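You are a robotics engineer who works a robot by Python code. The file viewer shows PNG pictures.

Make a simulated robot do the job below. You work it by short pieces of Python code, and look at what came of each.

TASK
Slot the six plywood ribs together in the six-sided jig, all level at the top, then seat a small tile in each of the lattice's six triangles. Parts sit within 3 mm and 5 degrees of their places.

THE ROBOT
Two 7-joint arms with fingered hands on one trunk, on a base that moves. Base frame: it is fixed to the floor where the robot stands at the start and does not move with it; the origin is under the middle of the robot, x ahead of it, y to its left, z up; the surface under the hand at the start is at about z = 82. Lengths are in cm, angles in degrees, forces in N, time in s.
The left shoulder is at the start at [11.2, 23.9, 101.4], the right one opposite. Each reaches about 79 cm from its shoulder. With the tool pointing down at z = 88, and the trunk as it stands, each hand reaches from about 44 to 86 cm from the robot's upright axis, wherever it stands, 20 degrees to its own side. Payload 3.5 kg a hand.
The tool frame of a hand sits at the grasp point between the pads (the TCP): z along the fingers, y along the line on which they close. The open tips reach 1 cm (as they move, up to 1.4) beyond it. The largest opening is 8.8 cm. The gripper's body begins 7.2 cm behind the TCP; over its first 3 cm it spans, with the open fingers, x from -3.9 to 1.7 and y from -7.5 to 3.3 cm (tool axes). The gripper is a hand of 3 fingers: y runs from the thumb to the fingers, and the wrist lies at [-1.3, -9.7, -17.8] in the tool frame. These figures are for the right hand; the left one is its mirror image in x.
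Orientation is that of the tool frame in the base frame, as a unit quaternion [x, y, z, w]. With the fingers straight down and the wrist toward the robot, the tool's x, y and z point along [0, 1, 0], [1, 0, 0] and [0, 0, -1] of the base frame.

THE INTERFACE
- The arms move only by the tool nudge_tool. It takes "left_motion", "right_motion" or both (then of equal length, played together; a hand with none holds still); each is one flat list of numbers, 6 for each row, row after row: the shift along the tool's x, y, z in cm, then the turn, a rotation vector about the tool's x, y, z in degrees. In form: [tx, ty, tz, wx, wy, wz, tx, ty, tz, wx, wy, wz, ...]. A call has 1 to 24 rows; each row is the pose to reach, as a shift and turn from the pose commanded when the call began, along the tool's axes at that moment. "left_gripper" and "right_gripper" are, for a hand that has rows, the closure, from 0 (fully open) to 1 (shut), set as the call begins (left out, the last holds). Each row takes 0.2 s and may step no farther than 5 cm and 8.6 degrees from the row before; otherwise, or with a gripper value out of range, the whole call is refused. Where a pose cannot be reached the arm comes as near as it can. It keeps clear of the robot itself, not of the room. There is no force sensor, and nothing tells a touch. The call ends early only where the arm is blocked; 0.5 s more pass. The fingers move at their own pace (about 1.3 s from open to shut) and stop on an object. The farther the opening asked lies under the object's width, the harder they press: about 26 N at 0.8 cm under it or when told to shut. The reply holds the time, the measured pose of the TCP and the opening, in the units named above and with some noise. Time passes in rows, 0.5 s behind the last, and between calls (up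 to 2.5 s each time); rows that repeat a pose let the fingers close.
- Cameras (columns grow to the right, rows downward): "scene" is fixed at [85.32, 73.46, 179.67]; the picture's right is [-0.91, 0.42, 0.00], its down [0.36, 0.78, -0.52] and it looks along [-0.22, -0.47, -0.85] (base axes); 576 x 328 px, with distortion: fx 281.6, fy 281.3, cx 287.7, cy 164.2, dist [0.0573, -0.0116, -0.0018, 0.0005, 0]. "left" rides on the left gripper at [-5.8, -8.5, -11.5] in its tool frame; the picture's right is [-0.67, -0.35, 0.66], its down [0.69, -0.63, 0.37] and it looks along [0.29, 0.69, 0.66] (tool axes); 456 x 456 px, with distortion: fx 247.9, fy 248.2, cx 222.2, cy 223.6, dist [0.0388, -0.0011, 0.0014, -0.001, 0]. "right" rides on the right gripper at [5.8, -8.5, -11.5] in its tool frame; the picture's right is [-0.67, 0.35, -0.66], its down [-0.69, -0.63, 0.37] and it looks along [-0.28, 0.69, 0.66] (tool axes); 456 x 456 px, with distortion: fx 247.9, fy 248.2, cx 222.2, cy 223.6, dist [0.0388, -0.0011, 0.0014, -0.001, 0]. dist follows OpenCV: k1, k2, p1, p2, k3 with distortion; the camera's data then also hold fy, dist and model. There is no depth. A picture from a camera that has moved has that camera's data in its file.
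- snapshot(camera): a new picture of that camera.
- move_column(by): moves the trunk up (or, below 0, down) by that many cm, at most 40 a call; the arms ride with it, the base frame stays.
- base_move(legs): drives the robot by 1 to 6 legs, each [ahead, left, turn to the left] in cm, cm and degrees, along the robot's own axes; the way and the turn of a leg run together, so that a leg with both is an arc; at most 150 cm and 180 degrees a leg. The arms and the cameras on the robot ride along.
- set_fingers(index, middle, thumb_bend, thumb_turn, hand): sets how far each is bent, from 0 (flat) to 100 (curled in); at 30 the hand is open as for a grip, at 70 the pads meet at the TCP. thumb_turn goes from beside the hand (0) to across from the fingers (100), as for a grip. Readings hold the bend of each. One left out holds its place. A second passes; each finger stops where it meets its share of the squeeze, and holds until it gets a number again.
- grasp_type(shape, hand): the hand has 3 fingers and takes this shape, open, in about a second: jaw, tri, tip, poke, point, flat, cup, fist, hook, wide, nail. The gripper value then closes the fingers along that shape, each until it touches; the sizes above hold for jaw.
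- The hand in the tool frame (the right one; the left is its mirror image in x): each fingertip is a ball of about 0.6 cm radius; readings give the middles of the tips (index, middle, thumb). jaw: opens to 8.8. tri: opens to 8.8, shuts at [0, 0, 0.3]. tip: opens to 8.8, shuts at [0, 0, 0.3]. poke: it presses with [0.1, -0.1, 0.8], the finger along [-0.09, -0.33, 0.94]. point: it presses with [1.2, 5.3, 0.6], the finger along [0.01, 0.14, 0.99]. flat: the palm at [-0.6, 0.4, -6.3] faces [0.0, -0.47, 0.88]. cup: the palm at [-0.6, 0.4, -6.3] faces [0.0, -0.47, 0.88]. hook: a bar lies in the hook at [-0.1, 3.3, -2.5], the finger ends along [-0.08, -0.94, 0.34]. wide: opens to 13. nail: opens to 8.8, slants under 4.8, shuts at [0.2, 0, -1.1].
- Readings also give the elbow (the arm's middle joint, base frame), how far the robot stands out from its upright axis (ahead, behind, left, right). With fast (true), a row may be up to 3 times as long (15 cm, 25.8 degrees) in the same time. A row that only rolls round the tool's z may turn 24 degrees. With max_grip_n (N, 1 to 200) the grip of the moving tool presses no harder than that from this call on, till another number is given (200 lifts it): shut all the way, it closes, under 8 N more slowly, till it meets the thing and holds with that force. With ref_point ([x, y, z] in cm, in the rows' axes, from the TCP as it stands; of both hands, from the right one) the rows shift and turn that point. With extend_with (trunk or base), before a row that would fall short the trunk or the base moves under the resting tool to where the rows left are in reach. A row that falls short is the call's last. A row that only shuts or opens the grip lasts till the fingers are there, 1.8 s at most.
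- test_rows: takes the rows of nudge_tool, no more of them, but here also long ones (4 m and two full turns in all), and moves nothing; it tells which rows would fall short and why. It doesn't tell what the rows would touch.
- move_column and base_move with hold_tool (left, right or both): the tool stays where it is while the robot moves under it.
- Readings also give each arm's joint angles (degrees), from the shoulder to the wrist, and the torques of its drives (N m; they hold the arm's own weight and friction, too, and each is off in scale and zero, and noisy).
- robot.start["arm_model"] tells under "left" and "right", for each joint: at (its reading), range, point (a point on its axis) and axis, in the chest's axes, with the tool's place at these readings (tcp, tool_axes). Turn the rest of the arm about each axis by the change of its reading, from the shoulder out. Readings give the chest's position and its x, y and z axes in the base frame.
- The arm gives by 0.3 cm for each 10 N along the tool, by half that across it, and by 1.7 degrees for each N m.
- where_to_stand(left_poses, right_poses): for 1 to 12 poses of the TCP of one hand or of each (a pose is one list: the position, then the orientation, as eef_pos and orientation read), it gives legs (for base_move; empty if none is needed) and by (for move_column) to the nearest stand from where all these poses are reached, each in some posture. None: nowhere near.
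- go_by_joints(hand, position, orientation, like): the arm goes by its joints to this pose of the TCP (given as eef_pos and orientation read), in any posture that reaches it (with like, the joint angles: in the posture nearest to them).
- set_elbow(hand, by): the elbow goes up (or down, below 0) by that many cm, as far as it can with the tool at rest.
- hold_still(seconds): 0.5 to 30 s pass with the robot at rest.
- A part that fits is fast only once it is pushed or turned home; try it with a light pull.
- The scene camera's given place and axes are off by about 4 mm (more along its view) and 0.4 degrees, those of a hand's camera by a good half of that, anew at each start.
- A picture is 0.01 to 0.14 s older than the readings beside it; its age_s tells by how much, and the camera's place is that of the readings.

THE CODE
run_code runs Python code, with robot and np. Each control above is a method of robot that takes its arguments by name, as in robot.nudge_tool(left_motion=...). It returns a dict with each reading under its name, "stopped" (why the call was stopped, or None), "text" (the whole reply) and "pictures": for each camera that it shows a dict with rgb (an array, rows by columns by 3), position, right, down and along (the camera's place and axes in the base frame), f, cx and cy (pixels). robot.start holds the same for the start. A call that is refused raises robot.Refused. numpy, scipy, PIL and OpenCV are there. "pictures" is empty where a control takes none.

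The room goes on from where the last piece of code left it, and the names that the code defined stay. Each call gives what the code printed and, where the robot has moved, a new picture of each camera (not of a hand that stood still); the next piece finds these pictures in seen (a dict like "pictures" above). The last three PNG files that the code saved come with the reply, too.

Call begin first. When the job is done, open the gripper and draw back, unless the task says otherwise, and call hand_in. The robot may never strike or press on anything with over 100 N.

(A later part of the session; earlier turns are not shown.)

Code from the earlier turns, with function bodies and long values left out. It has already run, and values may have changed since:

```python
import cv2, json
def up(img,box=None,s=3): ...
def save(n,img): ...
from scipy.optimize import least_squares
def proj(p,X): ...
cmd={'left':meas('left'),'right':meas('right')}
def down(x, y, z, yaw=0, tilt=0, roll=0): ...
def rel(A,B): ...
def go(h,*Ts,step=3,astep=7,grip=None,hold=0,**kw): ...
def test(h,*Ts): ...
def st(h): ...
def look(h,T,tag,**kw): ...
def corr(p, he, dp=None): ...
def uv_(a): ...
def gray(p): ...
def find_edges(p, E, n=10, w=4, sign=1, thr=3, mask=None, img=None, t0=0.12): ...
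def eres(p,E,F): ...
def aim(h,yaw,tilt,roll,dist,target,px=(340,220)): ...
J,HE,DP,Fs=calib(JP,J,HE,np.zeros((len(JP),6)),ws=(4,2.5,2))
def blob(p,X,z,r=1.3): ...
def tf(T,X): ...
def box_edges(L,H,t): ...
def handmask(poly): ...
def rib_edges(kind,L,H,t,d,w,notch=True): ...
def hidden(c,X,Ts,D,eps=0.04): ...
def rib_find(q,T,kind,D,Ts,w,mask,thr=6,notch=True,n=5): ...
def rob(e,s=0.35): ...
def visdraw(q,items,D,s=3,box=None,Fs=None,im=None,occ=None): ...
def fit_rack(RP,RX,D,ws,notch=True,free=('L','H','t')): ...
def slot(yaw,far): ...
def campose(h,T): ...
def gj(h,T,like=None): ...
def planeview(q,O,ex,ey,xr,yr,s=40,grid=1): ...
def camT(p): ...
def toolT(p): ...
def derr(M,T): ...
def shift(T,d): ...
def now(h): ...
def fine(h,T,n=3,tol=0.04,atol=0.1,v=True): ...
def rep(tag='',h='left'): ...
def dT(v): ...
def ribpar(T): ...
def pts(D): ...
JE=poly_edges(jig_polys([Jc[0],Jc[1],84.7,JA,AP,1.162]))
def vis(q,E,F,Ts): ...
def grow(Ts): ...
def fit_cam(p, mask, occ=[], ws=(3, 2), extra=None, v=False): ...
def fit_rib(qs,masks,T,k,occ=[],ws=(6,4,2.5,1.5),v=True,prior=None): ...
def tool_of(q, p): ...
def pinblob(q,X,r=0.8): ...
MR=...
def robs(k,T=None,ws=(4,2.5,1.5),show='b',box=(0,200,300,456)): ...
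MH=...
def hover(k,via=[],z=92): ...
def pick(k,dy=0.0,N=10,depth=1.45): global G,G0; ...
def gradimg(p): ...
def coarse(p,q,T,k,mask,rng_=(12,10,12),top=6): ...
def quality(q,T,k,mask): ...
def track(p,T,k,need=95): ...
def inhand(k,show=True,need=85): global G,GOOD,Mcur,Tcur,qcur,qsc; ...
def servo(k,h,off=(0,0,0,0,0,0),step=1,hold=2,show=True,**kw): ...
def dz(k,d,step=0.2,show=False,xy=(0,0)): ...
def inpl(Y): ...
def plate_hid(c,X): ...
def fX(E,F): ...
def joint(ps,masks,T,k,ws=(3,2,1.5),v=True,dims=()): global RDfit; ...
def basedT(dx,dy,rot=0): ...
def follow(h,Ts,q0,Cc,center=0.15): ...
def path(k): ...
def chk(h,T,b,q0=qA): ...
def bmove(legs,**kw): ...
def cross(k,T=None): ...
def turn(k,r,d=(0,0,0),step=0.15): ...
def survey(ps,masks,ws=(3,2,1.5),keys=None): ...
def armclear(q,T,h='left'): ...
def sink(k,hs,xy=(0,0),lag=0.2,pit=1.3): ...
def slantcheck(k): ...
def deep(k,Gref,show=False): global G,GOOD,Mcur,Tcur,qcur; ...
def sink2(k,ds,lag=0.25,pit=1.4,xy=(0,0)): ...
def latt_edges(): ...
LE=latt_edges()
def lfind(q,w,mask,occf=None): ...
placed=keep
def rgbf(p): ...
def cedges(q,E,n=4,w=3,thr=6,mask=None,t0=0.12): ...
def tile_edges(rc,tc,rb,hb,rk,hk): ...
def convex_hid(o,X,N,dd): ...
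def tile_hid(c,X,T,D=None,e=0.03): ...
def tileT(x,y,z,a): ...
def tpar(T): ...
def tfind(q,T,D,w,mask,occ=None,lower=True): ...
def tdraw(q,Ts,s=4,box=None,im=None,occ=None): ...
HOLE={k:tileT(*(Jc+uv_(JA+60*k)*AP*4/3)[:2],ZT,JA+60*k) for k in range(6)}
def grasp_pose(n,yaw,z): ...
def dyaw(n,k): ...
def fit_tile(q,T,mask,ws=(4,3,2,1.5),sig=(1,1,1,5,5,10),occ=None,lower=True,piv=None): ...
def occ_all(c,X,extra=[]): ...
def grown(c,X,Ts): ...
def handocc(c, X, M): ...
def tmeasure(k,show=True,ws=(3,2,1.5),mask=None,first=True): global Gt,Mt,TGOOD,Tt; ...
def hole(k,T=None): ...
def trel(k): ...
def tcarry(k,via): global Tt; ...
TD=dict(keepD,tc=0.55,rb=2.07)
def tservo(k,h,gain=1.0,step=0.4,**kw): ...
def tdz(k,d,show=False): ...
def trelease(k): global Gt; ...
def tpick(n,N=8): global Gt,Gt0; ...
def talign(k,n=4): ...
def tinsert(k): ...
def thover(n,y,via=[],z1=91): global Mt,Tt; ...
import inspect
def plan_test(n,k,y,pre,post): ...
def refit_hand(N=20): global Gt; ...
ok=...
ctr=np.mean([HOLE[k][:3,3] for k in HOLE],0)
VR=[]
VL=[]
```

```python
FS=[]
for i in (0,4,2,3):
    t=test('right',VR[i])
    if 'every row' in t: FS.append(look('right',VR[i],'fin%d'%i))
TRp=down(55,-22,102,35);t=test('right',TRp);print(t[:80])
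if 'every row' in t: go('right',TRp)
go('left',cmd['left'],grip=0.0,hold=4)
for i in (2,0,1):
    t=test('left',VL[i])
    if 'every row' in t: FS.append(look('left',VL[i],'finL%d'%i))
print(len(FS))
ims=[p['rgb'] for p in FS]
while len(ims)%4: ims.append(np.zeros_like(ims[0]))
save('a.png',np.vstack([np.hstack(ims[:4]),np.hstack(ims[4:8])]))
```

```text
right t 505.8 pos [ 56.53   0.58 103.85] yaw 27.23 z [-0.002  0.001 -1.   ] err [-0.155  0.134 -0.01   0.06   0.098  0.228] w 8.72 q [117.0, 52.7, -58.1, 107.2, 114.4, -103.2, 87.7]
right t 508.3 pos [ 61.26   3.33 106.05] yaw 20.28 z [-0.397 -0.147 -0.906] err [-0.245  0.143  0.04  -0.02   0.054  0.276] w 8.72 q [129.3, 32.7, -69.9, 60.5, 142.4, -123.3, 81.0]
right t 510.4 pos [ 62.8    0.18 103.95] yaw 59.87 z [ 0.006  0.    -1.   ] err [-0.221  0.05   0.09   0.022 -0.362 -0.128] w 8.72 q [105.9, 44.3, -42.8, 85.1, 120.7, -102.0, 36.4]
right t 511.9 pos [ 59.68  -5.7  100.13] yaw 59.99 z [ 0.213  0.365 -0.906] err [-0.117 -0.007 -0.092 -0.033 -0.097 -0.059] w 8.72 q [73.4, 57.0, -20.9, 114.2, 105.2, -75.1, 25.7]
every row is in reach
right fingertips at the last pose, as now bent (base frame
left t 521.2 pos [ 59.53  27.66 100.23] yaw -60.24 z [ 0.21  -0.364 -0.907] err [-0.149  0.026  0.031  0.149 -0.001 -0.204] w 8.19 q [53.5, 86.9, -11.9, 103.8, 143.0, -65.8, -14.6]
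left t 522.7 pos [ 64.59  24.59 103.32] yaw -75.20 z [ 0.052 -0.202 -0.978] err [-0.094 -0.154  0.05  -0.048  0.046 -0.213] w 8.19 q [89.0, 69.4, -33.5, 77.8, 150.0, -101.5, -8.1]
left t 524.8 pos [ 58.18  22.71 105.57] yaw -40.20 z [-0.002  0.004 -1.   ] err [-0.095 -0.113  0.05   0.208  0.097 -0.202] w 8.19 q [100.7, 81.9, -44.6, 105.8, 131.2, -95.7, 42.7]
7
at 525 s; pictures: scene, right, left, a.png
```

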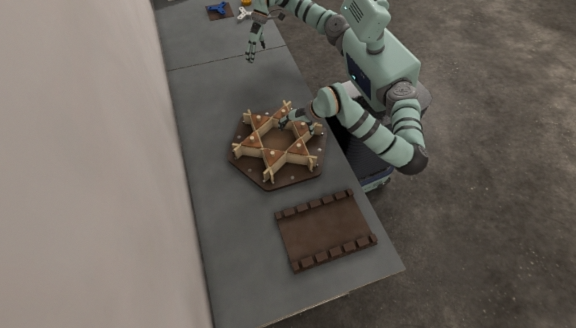

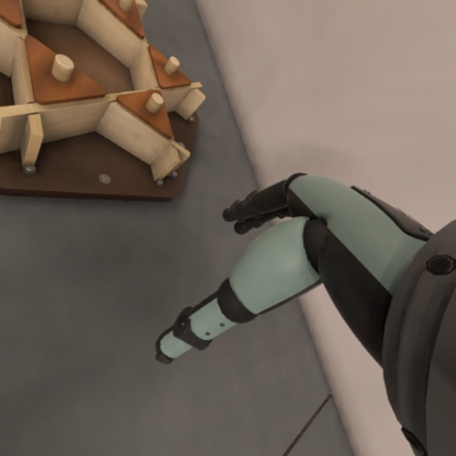

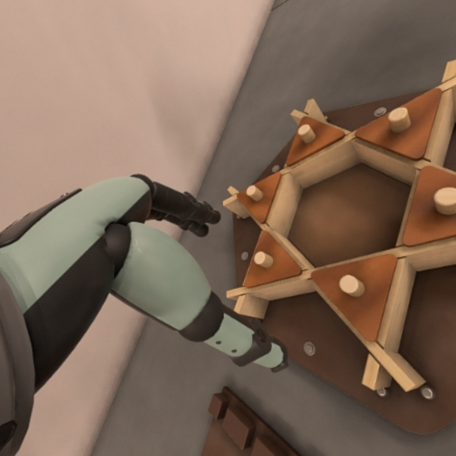

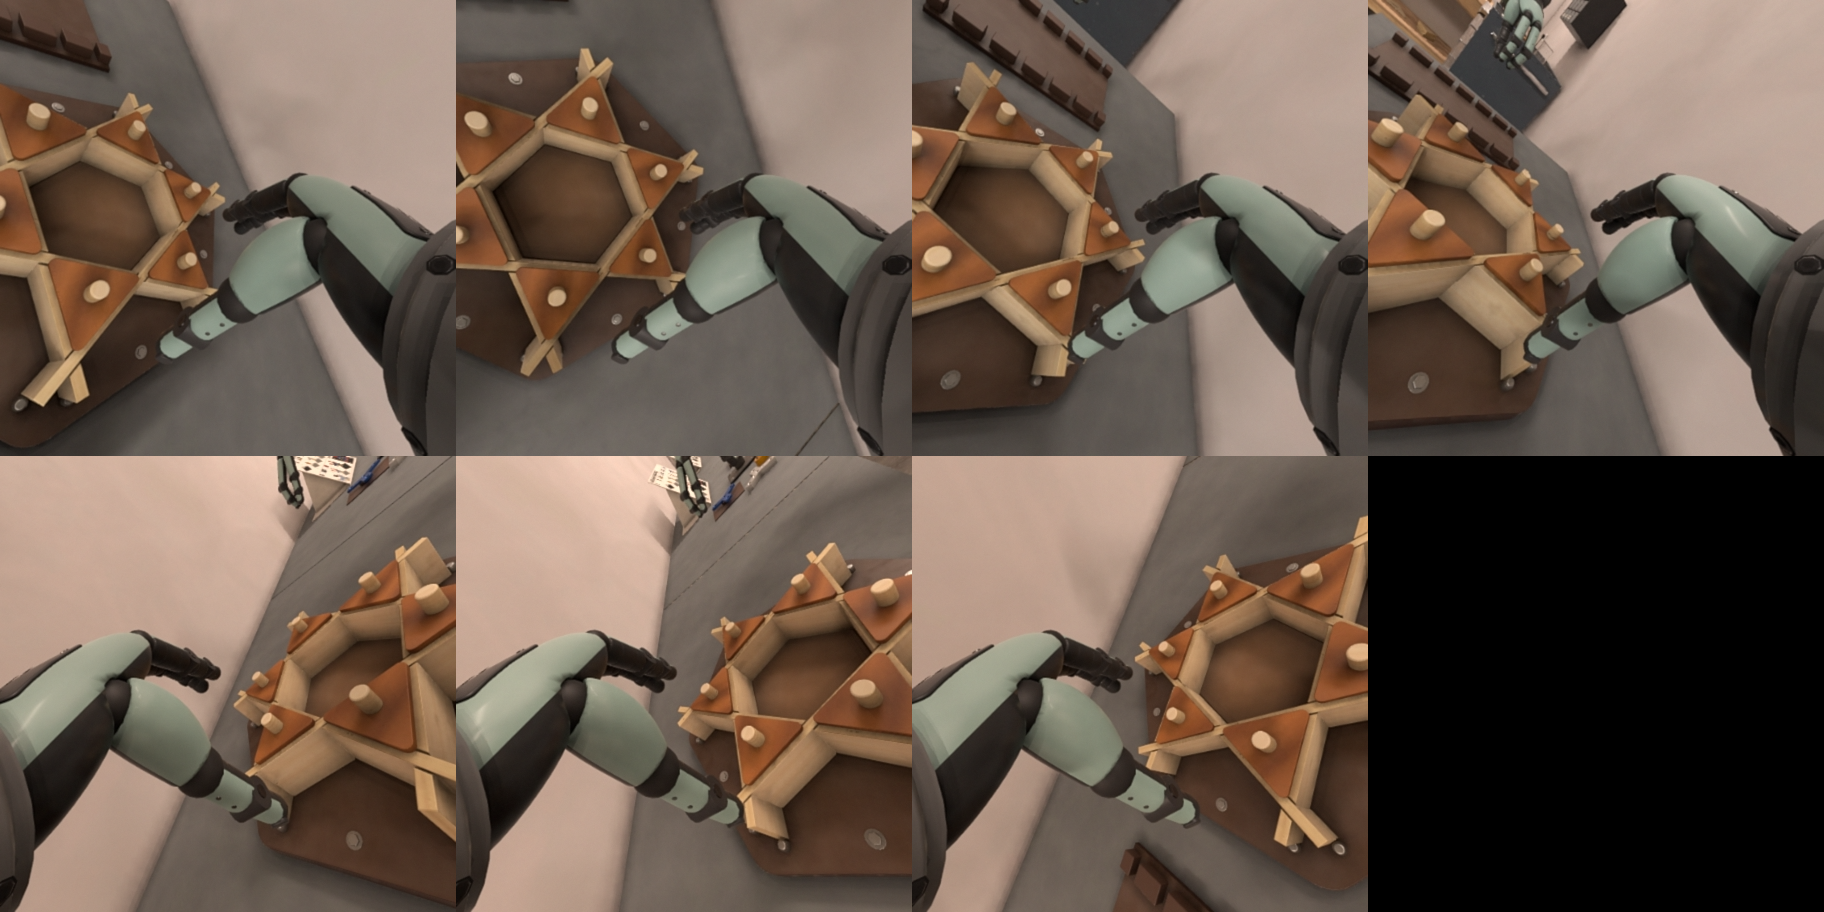

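```python
for p in FS: rgbf(p);gray(p)
msk=[MR if p['cam']=='right' else MH for p in FS]
TT={k:hole(k).copy() for k in range(6)};dps=np.zeros((len(FS),6));E0=tile_edges(**TD)
for w in (3,2,1.5):
    FF=[]
    for p,m,dp in zip(FS,msk,dps):
        q=corr(p,HE[p['cam']],dp)
        F=lfind(q,w,m,lambda c,X:grown(c,X,list(TT.values())))
        Ft={k:tfind(q,TT[k],TD,w,m,lambda c,X,k=k:grown(c,X,[TT[j] for j in TT if j!=k]),False) for k in TT}
        FF.append((F,Ft))
    def f(x):
        r=[x[:36]/np.tile([.5,.5,.5,5,5,5],6),x[36:]/0.08];Es={k:tf(TT[k]@dT(x[6*k:6*k+6]),E0) for k in TT}
        for j,(p,(F,Ft)) in enumerate(zip(FS,FF)):
            q=corr(p,HE[p['cam']],x[36+6*j:42+6*j])
            if len(F): r.append(0.5*rob(eres(q,LE,F)))
            for k in TT:
                if len(Ft[k]): r.append(0.5*rob(eres(q,Es[k],Ft[k])))
        return np.concatenate(r)
    o=least_squares(f,np.r_[np.zeros(36),dps.ravel()],max_nfev=12);dps=o.x[36:].reshape(-1,6)
    for k in TT: TT[k]=TT[k]@dT(o.x[6*k:6*k+6])
print([(len(F),[len(Ft[k]) for k in TT]) for F,Ft in FF])
for k in TT: print('tile',k,rel(hole(k),TT[k]),'vs nominal',rel(HOLE[k],TT[k]))
QS=[corr(p,HE[p['cam']],dp) for p,dp in zip(FS,dps)]
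save('a.png',tdraw(QS[1],list(TT.values()),4,(0,30,280,400)))
save('b.png',tdraw(QS[4],list(TT.values()),5,(220,60,456,400)))
```

```text
[(187, [86, 91, 83, 14, 87, 91]), (205, [72, 82, 75, 40, 81, 80]), (191, [88, 79, 90, 29, 70, 86]), (140, [88, 88, 97, 67, 91, 90]), (129, [99, 86, 95, 69, 92, 94]), (161, [81, 90, 62, 78, 88, 98]), (195, [87, 87, 89, 46, 86, 84])]
tile 0 [ 0.085  0.038  0.053  0.16  -0.436 -0.62 ] vs nominal [ 0.085  0.038  0.053  0.16  -0.436 -0.62 ]
tile 1 [-0.019  0.015  0.073 -1.219 -0.819 -0.021] vs nominal [-0.019  0.015  0.073 -1.219 -0.819 -0.021]
tile 2 [-0.03  -0.038  0.061  0.767  0.438 -0.796] vs nominal [  -0.018    0.045    0.061    0.925   -0.539 -120.793]
tile 3 [-0.026 -0.047  0.093  1.003 -0.71   0.137] vs nominal [  -0.027    0.046    0.093   -0.137   -1.479 -119.857]
tile 4 [0.01  0.047 0.08  0.166 0.43  0.398] vs nominal [ -0.046  -0.015   0.08   -0.351   0.434 120.397]
tile 5 [-0.041 -0.07   0.049 -0.069 -0.441 -0.675] vs nominal [  0.082  -0.001   0.049   0.419  -0.339 119.324]
at 525 s; pictures: a.png, b.png
```

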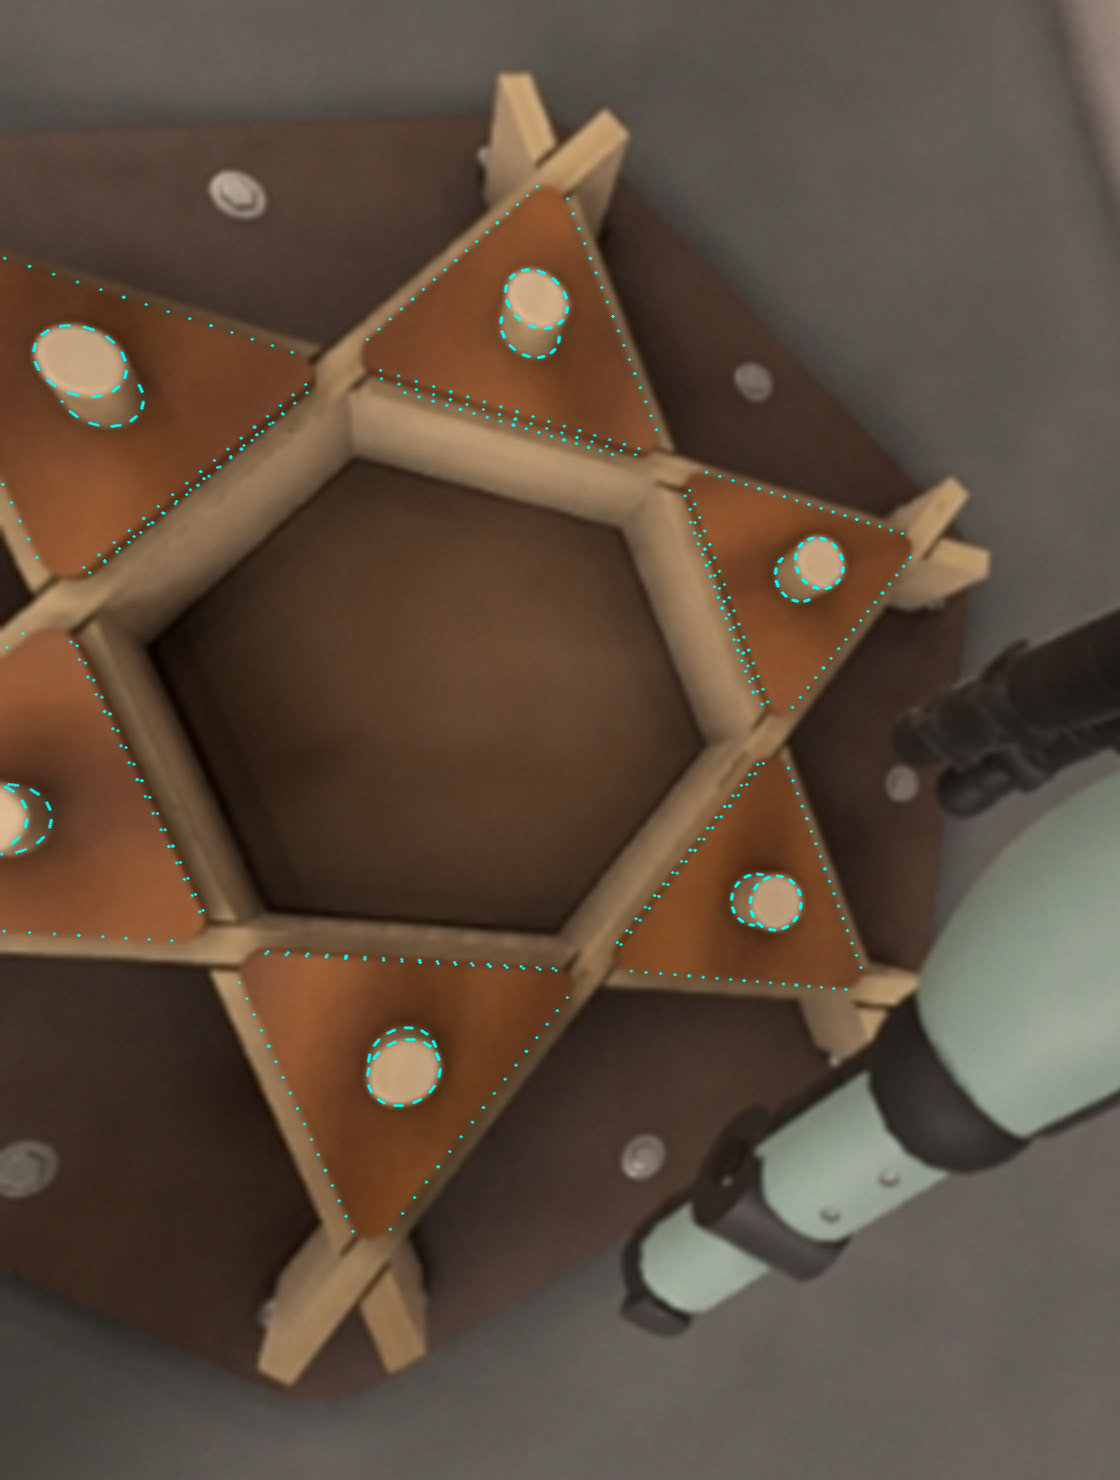

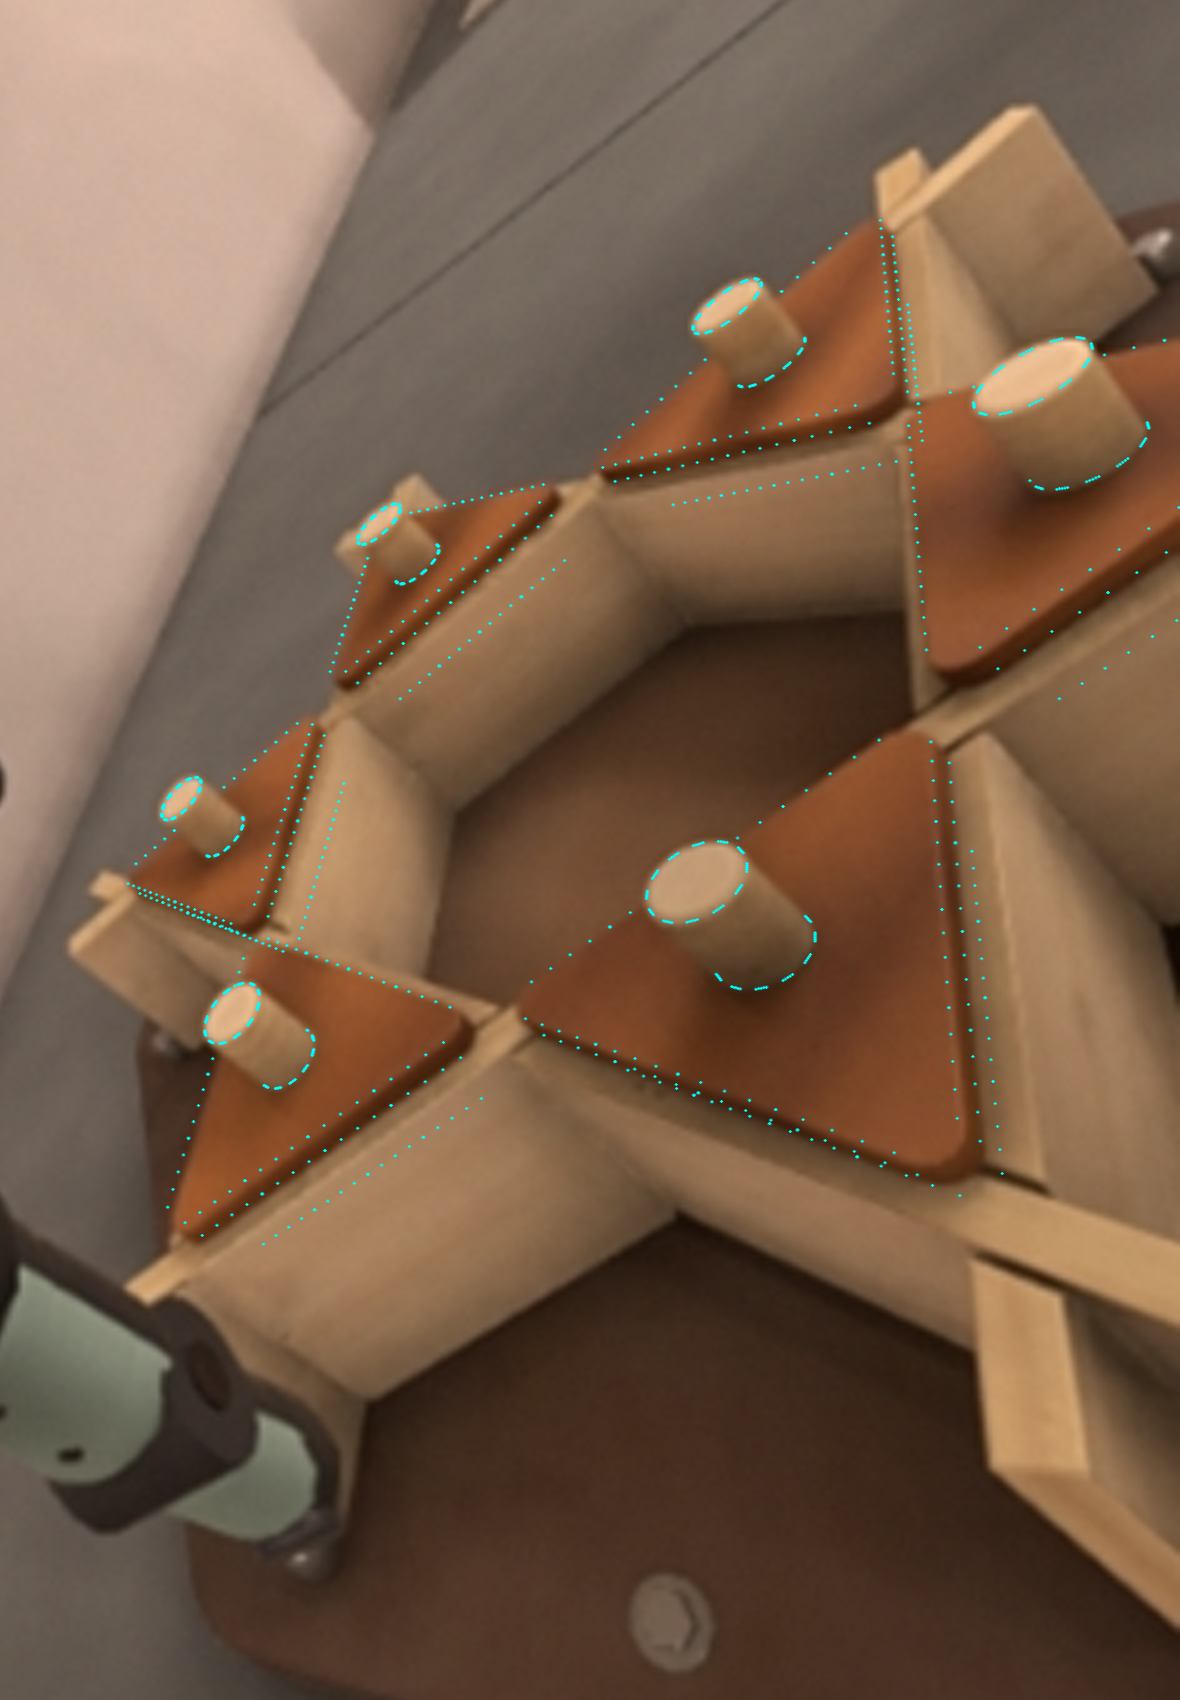

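```python
keep={k:v.copy() for k,v in placed.items()}
print(MR.dtype,MR.shape,MR[300,440],MR[50,50])
ms=[]
for q,m in zip(QS,msk):
    im=np.zeros((456,456),np.uint8)
    for T in TT.values():
        P=np.array([uv_(120*j)*5.0+[0,0,z] for j in range(3) for z in(0,-.6)])
        K=np.array([uv_(30*j)*.85+[0,0,z] for j in range(12) for z in(0,1.9)])
        for X in(P,K):
            u=proj(q,tf(T,X));cv2.fillConvexPoly(im,cv2.convexHull(np.round(u).astype(np.int32)),1)
    im=cv2.dilate(im,np.ones((5,5),np.uint8))>0
    bad_true=bool(m[300,440]) if q['cam']=='right' else bool(m[300,15])
    ms.append(((m>0)|im if bad_true else (m>0)&~im).astype(m.dtype))
_=survey(FS,ms)
print({k:round(float(tf(placed[k],[0,0,0])[2]),2) for k in placed})
for k in keep: placed[k]=keep[k]
TL_=down(52,42,106,-40);TR_=down(52,-30,106,30)
for h,T in(('left',TL_),('right',TR_)):
    t=test(h,T);print(h,t[:100])
    if 'every row' in t: go(h,T,hold=2);st(h)
```

```text
bool (456, 456) True False
[[0, 205], [0, 198], [0, 232], [0, 147], [0, 154], [0, 183], [0, 227]]
[[ 0.045 -0.003  0.102 -0.013 -0.084 -0.062]
 [ 0.072  0.081  0.012  0.037 -0.03  -0.066]
 [-0.042 -0.178 -0.123 -0.093  0.051 -0.009]
 [ 0.019 -0.074 -0.07  -0.045  0.004 -0.035]
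 [-0.077  0.024 -0.007  0.028  0.029  0.117]
 [ 0.008  0.085  0.065 -0.01  -0.003  0.008]
 [-0.026  0.064  0.021  0.034  0.016 -0.006]]
4 [ 0.124 -0.045  0.046  0.148 -0.04  -0.072]
1 [ 0.129 -0.037  0.075  0.005 -0.014 -0.066]
5 [-0.007 -0.093  0.094 -0.591  0.048  0.105]
2 [-0.058  0.088  0.041  0.039 -0.06   0.089]
0 [ 0.097  0.059  0.07  -0.198 -0.061  0.071]
3 [ 0.073  0.096  0.055 -0.005 -0.047 -0.061]
{4: 89.78, 1: 89.81, 5: 89.82, 2: 89.77, 0: 89.8, 3: 89.78}
left every row is in reach
left fingertips at the last pose, as now bent (base frame): [[55.3, 38.4, 105.
left t 529.0 pos [ 52.03  42.2  106.02] yaw -40.20 z [-0.002 -0.001 -1.   ] err [ 0.03   0.2    0.02  -0.048  0.104 -0.202] w 8.19 q [81.0, 116.1, -41.0, 98.8, 157.1, -89.6, 1.5]
right every row is in reach
right fingertips at the last pose, as now bent (base frame): [[55.9, -27.1, 10
right t 531.2 pos [ 51.95 -30.05 106.09] yaw 30.25 z [ 0.     0.004 -1.   ] err [-0.05  -0.05   0.09   0.256 -0.015  0.254] w 8.72 q [68.3, 106.3, -16.3, 110.9, 141.3, -91.0, 33.9]
at 531 s; pictures: scene, right, left
```

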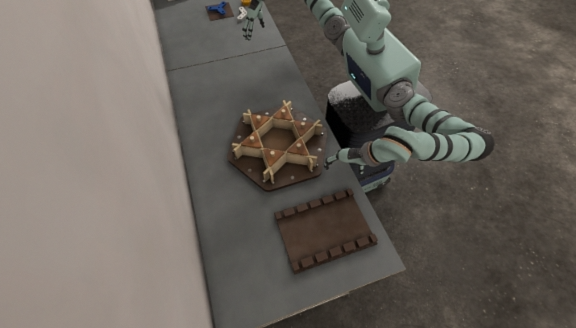

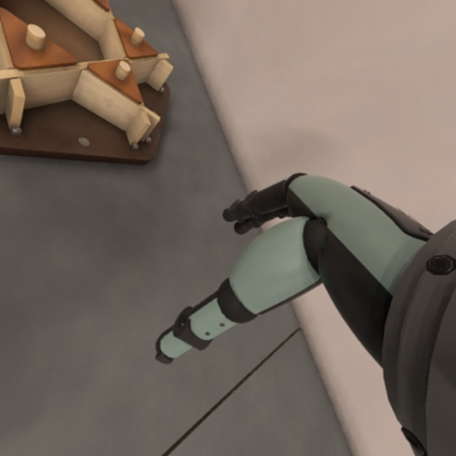

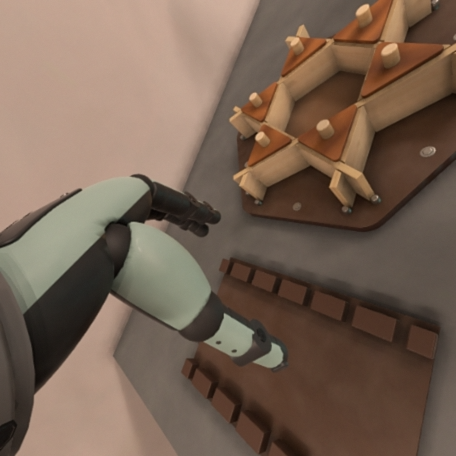

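```python
print(JE.shape);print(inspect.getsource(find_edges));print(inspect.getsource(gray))
for q,m in zip(QS,ms): print(len(find_edges(q,JE,n=12,w=3,mask=m,thr=4)),len(find_edges(q,JE,n=12,w=3,mask=m,thr=4,sign=0)),end=' | ')
robot.hold_still(seconds=3)
s=robot.snapshot(camera='scene')['pictures']['scene']['rgb'];s0=robot.start['pictures']['scene']['rgb']
save('a.png',np.hstack([up(s0,(150,0,420,300),3),up(s,(150,0,420,300),3)]))
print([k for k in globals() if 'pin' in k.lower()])
```

```text
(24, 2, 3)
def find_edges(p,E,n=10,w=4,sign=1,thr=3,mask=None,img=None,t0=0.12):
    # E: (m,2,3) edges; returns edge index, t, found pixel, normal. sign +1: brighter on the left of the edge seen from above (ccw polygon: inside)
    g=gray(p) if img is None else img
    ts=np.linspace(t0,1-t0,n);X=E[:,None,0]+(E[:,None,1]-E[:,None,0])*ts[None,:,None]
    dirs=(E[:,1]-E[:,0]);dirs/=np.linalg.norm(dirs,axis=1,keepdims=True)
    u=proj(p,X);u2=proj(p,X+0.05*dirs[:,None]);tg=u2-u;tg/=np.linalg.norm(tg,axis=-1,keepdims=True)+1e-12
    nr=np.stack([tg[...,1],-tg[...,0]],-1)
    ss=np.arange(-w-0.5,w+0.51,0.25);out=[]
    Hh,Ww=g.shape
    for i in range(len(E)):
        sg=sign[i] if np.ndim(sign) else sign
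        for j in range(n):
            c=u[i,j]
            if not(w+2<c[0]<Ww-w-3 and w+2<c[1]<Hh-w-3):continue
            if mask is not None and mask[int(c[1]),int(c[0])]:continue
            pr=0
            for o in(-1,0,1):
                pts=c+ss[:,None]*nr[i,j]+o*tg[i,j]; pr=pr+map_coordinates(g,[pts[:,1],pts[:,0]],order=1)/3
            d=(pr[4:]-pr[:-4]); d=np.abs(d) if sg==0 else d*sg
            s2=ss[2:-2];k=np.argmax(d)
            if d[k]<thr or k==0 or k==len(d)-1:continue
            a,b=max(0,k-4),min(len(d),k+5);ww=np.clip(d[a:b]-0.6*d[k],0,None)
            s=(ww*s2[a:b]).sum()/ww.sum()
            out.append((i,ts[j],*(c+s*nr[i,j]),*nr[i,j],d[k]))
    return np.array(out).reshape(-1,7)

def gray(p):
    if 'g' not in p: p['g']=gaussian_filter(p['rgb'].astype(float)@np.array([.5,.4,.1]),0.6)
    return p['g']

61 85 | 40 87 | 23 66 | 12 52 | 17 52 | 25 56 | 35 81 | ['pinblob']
at 536 s; pictures: scene, a.png
```

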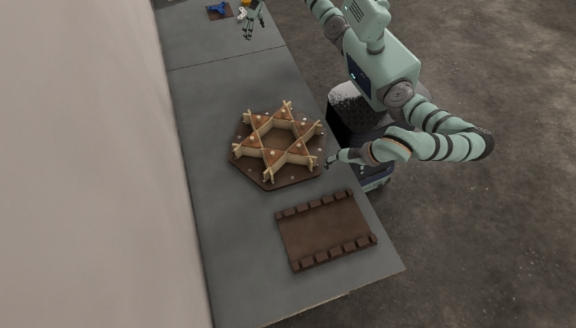

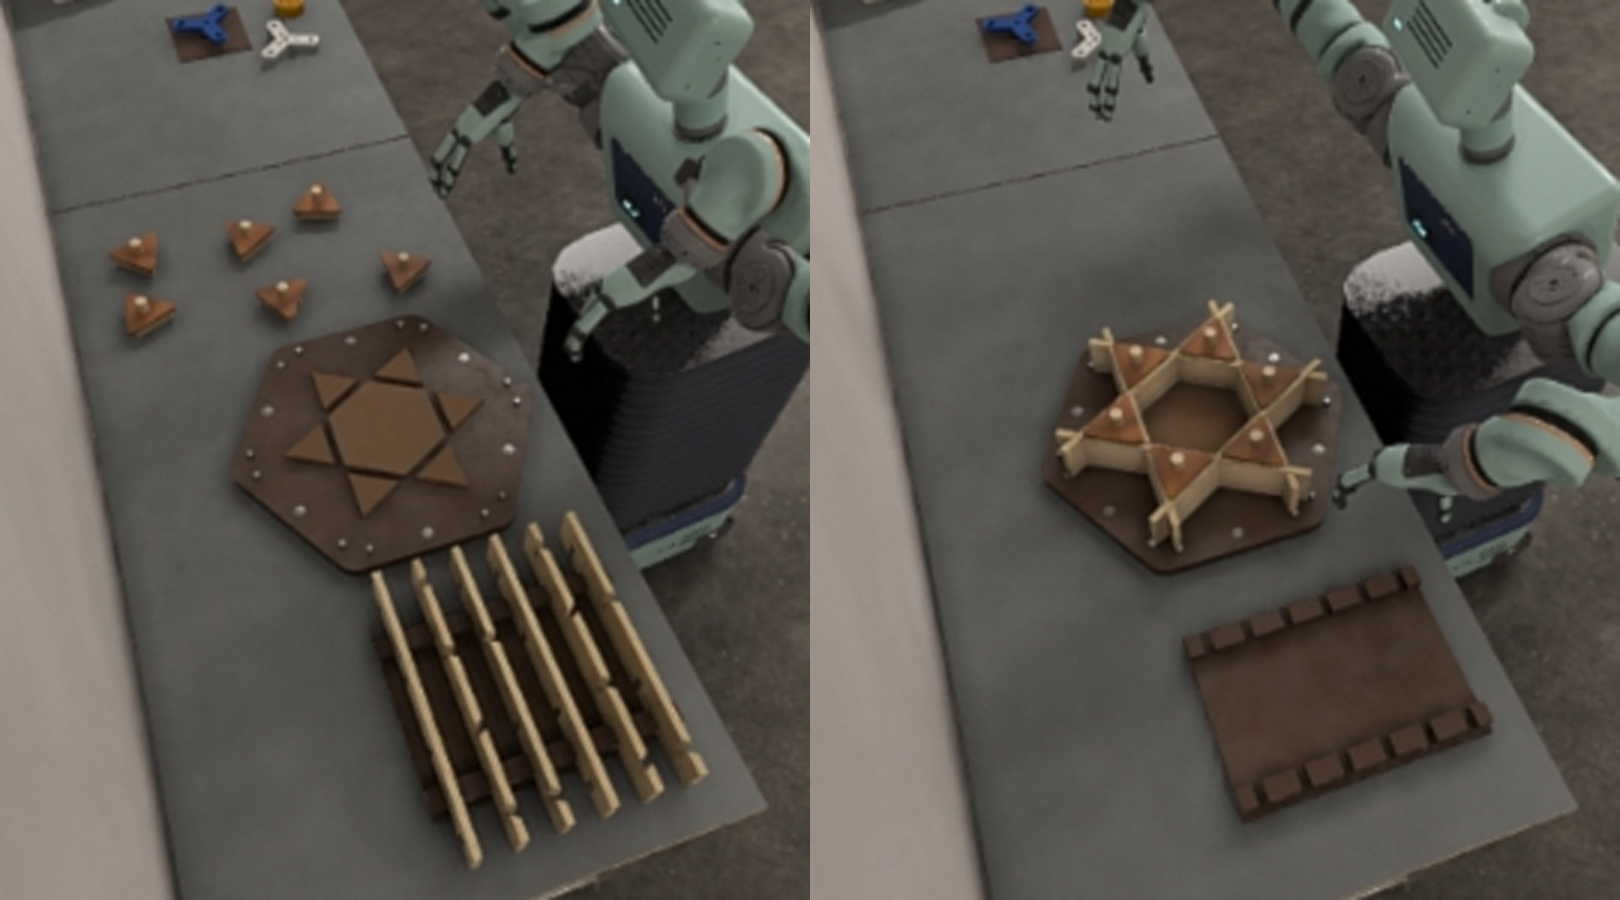

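Request:
hand_in()

```text
Handed in.
```

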